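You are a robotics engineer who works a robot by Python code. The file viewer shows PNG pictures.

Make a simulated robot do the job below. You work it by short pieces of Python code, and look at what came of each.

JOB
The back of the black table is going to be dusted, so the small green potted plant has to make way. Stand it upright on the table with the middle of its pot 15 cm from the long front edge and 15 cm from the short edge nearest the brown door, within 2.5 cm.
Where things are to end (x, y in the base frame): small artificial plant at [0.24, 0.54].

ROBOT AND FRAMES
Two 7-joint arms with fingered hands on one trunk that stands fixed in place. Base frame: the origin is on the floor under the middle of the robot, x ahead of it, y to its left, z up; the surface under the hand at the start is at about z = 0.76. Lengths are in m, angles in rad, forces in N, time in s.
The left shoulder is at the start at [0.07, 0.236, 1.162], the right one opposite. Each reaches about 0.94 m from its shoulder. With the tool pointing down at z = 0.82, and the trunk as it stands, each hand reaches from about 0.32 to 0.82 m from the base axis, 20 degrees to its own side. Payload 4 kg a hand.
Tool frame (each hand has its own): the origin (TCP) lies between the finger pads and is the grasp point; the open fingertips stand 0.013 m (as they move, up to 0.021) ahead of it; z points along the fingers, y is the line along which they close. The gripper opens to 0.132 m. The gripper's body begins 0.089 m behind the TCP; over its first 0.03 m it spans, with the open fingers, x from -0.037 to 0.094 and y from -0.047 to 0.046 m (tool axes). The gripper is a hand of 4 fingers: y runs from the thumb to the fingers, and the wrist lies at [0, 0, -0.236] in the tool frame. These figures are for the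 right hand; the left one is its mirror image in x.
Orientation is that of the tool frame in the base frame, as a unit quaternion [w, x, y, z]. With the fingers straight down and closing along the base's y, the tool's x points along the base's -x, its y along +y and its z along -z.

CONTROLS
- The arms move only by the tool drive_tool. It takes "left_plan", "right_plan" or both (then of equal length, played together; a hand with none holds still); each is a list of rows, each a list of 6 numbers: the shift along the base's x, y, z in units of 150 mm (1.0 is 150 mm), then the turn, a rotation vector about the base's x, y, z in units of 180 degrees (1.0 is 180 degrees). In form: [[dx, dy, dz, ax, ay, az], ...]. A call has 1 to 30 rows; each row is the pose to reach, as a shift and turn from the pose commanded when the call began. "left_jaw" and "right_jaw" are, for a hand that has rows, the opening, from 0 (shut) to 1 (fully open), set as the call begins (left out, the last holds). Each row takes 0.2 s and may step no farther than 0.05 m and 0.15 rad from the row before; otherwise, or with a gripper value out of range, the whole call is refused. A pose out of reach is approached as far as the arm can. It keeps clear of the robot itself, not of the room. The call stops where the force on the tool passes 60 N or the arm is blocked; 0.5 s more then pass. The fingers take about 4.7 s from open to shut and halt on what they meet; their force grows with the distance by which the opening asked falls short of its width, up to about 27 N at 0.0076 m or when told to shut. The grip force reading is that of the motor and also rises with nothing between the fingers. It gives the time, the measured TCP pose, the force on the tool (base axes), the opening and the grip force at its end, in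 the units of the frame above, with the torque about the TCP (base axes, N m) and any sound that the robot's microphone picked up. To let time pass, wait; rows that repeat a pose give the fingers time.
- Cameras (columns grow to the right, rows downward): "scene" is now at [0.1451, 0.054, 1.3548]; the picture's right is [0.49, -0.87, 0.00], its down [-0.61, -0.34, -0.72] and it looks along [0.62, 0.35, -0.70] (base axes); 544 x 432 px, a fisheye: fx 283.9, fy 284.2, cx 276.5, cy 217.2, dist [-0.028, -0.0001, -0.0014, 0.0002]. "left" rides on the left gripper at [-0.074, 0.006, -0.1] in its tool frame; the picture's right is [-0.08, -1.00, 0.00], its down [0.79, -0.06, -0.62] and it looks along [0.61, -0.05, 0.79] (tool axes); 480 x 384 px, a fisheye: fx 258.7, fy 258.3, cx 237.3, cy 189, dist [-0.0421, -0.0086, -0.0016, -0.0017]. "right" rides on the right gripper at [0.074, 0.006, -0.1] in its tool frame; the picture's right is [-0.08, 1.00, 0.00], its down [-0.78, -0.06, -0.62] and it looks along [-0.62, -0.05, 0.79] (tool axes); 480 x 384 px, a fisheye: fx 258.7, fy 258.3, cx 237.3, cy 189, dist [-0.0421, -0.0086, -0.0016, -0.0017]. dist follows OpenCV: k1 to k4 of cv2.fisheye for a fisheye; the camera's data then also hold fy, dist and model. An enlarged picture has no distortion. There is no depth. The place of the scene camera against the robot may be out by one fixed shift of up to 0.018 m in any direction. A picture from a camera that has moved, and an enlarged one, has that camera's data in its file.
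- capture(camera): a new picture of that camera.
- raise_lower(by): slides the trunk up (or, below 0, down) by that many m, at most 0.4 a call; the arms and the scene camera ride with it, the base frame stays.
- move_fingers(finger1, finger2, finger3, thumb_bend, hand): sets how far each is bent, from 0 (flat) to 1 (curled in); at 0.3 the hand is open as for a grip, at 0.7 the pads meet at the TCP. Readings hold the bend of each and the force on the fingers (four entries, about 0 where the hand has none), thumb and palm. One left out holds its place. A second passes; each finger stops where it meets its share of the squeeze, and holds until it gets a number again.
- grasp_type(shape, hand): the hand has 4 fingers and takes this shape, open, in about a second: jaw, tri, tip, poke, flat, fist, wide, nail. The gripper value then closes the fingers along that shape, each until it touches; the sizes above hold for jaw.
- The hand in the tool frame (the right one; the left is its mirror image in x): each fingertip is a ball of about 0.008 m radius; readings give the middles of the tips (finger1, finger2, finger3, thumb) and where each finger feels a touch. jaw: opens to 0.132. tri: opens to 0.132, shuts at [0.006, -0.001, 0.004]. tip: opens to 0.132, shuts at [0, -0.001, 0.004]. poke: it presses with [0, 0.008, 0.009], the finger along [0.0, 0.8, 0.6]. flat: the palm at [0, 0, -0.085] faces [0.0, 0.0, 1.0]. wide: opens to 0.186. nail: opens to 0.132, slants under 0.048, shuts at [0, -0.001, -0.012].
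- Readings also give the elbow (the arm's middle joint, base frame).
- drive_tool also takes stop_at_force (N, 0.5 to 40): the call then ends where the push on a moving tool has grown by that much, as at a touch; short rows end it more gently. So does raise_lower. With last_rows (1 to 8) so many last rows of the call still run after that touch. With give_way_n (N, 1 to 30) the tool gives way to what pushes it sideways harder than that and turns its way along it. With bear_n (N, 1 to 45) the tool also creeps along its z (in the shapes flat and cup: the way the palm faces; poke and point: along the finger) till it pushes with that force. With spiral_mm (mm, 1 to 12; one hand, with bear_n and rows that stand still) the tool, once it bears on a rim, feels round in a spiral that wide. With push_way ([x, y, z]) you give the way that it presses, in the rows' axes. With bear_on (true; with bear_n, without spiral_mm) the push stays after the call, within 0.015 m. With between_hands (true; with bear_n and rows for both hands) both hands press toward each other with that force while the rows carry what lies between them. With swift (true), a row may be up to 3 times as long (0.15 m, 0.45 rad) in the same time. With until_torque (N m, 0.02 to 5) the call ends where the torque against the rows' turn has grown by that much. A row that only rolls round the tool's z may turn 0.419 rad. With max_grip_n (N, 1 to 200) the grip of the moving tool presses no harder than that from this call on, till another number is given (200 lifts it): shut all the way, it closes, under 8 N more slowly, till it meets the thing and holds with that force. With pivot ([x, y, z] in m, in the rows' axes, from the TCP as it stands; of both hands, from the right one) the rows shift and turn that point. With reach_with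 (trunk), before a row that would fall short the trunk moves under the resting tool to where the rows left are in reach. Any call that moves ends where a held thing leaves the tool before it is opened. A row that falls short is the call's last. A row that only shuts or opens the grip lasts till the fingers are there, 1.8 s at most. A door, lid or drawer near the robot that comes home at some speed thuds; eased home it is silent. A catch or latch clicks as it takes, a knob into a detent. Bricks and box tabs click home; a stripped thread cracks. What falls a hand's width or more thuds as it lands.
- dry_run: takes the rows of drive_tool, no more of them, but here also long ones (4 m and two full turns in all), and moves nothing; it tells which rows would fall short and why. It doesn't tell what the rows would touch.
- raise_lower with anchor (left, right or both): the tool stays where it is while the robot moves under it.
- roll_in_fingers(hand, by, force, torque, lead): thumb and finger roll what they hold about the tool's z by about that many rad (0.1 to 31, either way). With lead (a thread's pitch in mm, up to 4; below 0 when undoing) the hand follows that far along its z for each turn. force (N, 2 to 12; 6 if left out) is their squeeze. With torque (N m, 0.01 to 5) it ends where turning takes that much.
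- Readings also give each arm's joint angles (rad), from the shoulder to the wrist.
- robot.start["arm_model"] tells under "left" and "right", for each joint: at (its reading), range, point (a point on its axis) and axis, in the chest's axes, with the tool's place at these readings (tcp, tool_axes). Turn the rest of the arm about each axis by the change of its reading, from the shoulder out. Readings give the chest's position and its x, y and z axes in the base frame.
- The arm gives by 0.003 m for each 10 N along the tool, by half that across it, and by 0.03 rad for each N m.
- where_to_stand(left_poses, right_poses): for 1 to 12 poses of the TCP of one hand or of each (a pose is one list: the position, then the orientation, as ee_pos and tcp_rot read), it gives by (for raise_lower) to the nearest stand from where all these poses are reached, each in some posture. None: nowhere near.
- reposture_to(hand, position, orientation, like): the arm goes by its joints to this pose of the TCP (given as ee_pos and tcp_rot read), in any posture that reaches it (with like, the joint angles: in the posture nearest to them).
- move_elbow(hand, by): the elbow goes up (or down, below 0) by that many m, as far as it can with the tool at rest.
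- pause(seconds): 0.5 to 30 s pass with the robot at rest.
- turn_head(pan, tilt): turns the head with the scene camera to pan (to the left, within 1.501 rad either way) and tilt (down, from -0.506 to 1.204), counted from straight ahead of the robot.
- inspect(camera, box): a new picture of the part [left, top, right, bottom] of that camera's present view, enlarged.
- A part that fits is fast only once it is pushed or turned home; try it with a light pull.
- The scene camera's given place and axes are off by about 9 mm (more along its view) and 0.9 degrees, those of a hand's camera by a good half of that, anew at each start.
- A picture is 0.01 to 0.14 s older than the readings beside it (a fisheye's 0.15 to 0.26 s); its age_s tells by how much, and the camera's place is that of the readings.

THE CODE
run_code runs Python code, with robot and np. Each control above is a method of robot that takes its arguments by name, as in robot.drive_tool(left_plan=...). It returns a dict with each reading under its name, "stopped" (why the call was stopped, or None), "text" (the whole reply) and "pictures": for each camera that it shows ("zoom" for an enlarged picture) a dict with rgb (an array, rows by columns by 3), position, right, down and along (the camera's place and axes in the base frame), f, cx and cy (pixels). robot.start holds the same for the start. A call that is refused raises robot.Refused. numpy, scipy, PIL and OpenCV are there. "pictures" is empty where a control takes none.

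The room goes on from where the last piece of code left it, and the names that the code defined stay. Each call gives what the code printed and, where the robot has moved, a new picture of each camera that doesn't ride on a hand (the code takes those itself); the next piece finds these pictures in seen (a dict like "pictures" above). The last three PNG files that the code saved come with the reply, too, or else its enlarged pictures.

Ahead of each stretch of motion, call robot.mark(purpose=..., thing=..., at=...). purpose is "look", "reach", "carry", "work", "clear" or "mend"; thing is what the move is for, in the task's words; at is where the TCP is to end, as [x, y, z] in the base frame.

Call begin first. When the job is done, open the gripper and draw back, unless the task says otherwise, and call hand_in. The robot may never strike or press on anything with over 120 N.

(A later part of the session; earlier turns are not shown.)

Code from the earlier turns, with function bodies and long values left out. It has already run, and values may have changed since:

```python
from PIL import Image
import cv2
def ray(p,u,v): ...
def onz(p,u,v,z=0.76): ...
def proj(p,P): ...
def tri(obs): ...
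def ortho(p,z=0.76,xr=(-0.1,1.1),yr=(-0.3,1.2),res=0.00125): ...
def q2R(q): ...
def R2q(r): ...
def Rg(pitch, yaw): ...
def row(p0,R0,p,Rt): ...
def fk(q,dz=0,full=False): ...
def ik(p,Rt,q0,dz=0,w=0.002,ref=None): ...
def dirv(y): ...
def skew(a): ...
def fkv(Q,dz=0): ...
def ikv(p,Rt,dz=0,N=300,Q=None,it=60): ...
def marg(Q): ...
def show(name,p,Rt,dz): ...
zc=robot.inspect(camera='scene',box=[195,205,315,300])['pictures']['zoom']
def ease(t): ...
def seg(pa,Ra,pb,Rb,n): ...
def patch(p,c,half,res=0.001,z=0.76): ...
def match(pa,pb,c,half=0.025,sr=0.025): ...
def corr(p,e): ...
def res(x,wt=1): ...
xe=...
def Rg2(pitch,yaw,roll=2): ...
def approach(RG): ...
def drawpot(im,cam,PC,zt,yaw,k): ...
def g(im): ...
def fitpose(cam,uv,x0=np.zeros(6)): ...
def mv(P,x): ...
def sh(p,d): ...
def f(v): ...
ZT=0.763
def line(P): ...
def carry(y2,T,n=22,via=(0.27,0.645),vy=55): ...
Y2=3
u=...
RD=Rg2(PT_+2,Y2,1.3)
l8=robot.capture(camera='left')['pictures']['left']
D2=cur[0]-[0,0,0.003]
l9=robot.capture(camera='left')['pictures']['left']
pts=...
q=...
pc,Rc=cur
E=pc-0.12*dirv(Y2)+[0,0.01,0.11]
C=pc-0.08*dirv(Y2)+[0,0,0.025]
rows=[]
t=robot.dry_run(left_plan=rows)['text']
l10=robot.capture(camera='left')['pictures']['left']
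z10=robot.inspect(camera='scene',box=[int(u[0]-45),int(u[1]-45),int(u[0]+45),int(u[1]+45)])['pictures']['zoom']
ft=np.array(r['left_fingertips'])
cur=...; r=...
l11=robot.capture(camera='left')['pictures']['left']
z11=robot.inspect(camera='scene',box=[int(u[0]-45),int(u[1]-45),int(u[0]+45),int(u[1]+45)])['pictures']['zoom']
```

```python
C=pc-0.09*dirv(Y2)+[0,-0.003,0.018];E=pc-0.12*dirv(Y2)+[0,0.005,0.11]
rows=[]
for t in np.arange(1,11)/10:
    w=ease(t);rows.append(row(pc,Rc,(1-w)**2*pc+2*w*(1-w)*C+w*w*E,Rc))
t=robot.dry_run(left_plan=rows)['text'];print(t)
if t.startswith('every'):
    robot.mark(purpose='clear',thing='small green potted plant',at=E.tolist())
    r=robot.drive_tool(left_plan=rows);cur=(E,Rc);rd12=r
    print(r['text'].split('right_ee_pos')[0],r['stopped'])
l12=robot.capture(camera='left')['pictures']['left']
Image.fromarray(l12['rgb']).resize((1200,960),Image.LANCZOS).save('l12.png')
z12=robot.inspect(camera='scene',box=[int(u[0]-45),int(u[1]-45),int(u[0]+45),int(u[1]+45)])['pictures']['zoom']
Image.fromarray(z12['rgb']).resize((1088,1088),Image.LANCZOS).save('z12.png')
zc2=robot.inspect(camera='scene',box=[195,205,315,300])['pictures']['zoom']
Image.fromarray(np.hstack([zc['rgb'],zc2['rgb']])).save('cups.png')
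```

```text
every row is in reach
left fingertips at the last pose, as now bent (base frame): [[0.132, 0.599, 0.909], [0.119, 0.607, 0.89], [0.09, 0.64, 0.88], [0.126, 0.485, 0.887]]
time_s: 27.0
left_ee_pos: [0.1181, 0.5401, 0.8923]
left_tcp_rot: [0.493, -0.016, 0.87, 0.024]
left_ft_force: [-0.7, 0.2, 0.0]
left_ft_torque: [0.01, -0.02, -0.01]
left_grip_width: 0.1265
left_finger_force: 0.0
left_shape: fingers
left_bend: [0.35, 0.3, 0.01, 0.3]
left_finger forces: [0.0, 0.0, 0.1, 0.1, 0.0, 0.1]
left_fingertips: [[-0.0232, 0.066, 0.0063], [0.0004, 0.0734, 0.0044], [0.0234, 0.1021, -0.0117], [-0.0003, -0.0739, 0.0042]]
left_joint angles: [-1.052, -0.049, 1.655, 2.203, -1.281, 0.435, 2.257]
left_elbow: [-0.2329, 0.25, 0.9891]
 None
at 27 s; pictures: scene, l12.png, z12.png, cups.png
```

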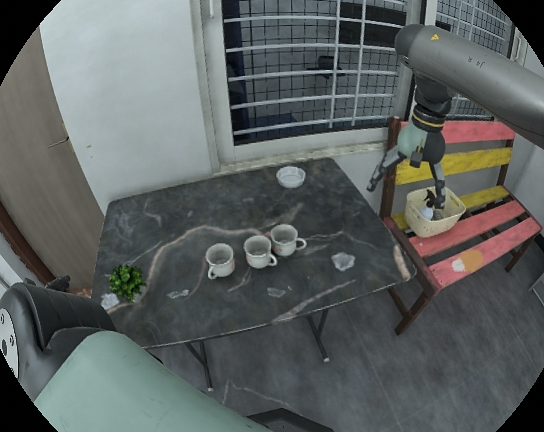

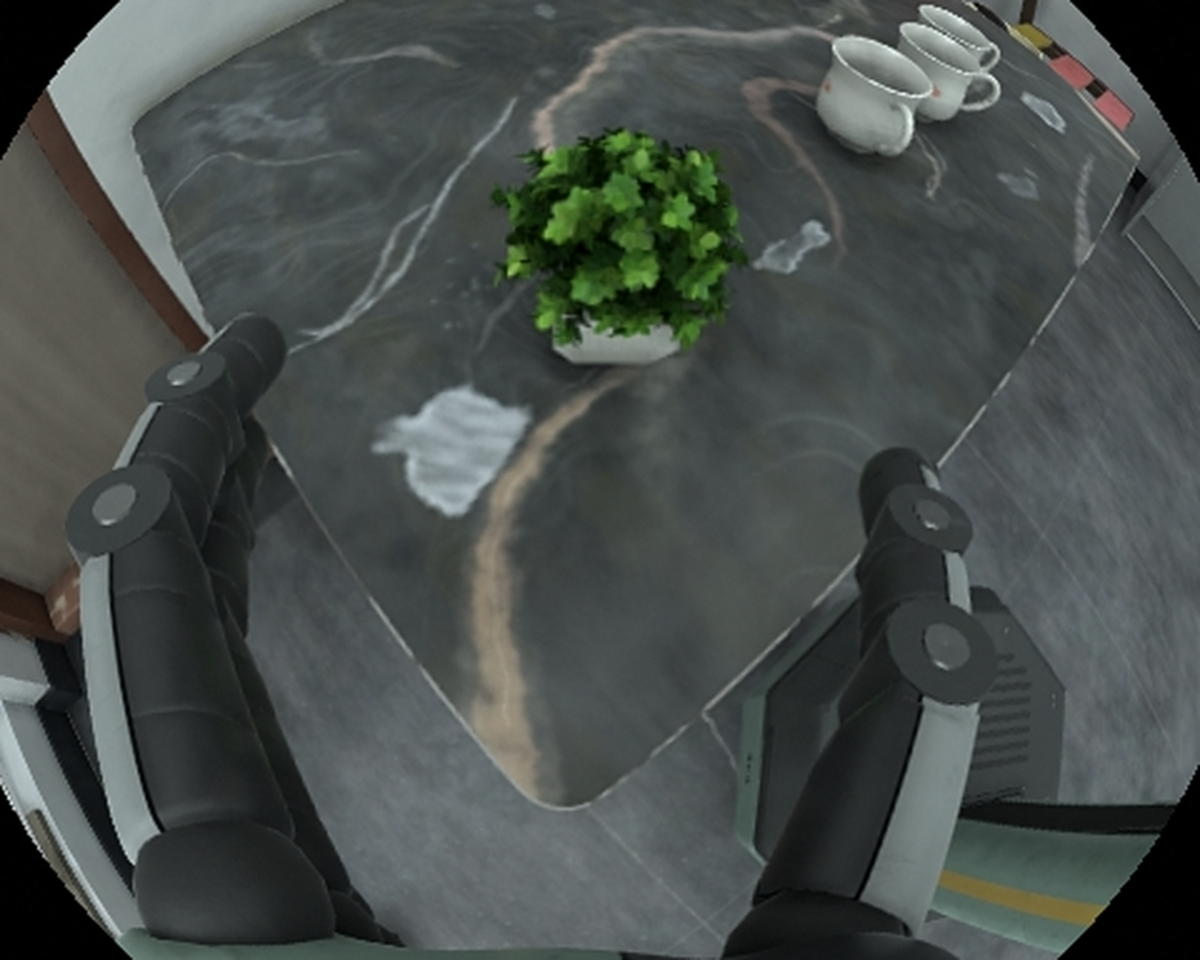

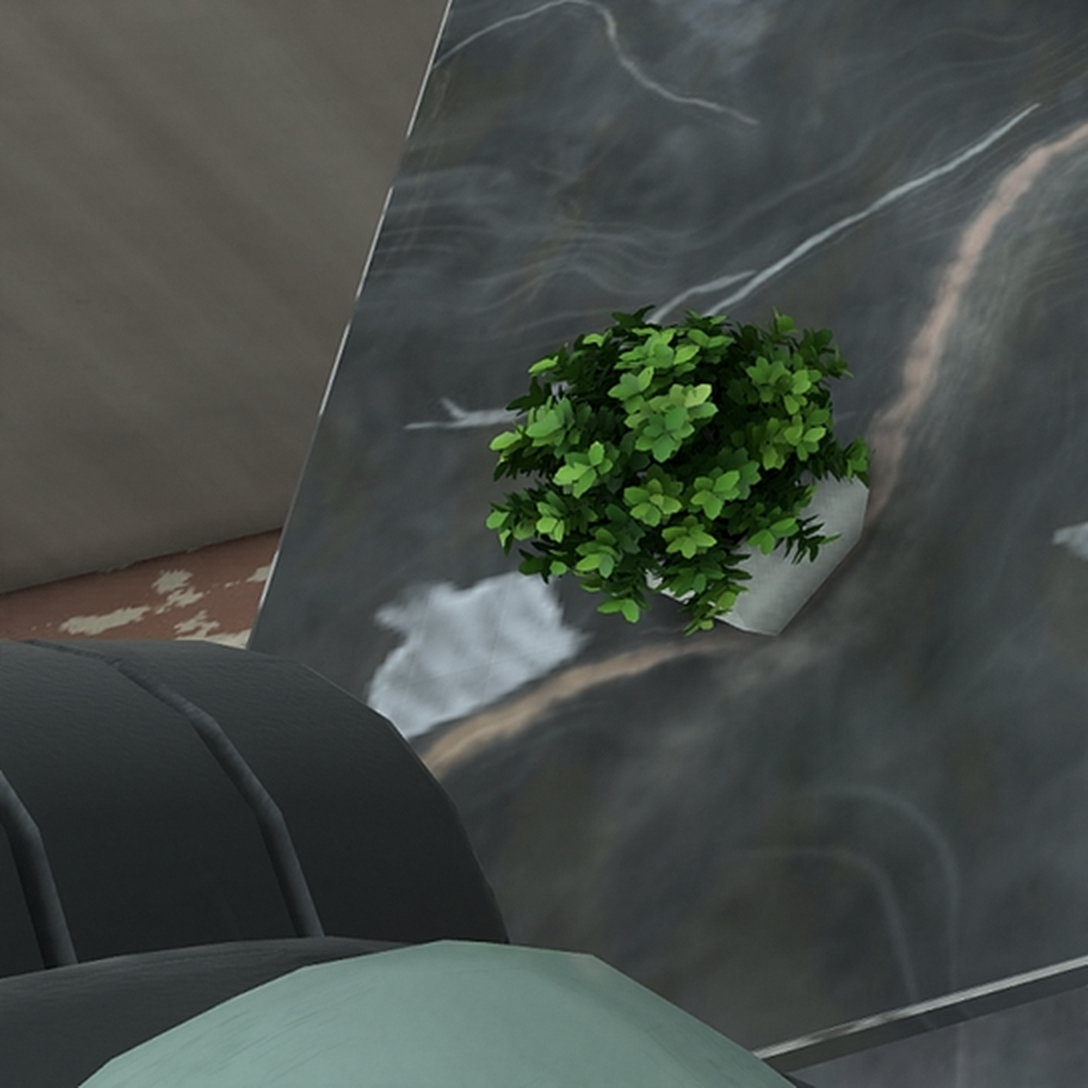

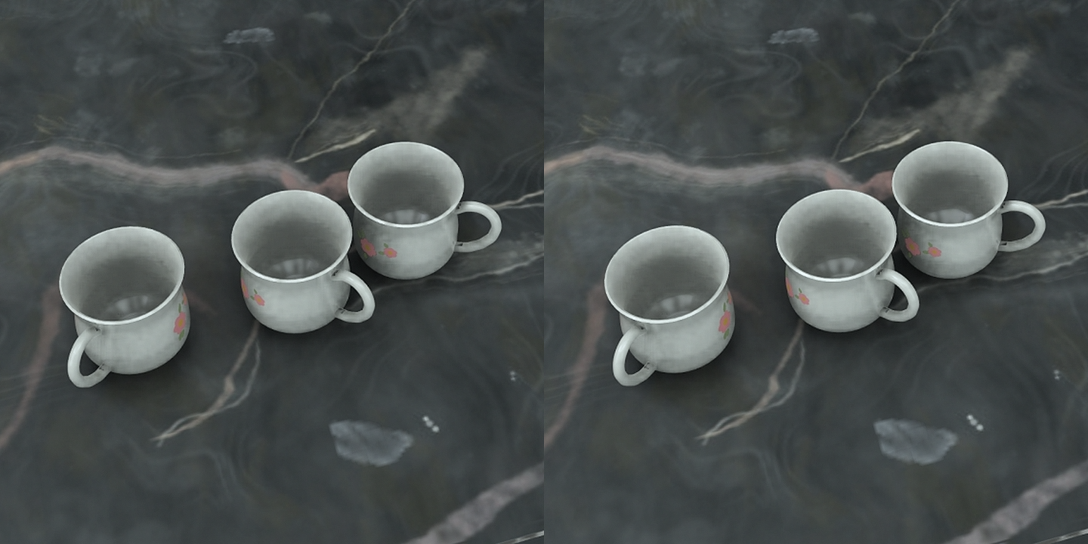

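```python
def measure(cam,k,a,b,E1,E2):
    P=lambda uv: onz(cam,(uv[0]-(k-1)/2)/k,(uv[1]-(k-1)/2)/k,ZT)
    a,b=P(a)[:2],P(b)[:2];d=b-a;c=(a+b)/2+np.array([-d[1],d[0]])/2
    f1=line([P(x) for x in E1]);f2=line([P(x) for x in E2])
    print('middle',c,'side %.3f'%np.linalg.norm(d),'short edge %.3f'%(f1[0]@c-f1[1]),'front edge %.3f'%(f2[0]@c-f2[1]))
measure(corr(l12,xe[:6]),2.5,(573,364),(653,363),[(283,460),(375,603),(462,722)],[(660,750),(810,610),(970,425),(1040,330)])
measure(corr(z12,xe[6:12]),2,(778,634),(861,538),[(446,10),(385,210),(322,410),(258,612)],[(765,1053),(930,1003),(1085,958)])
```

```text
middle [0.2396 0.5319] side 0.035 short edge 0.153 front edge 0.149
middle [0.2454 0.5308] side 0.035 short edge 0.154 front edge 0.151
at 27 s; pictures: none, as the robot has not moved
```

Request:
hand_in()

```text
Handed in.
```

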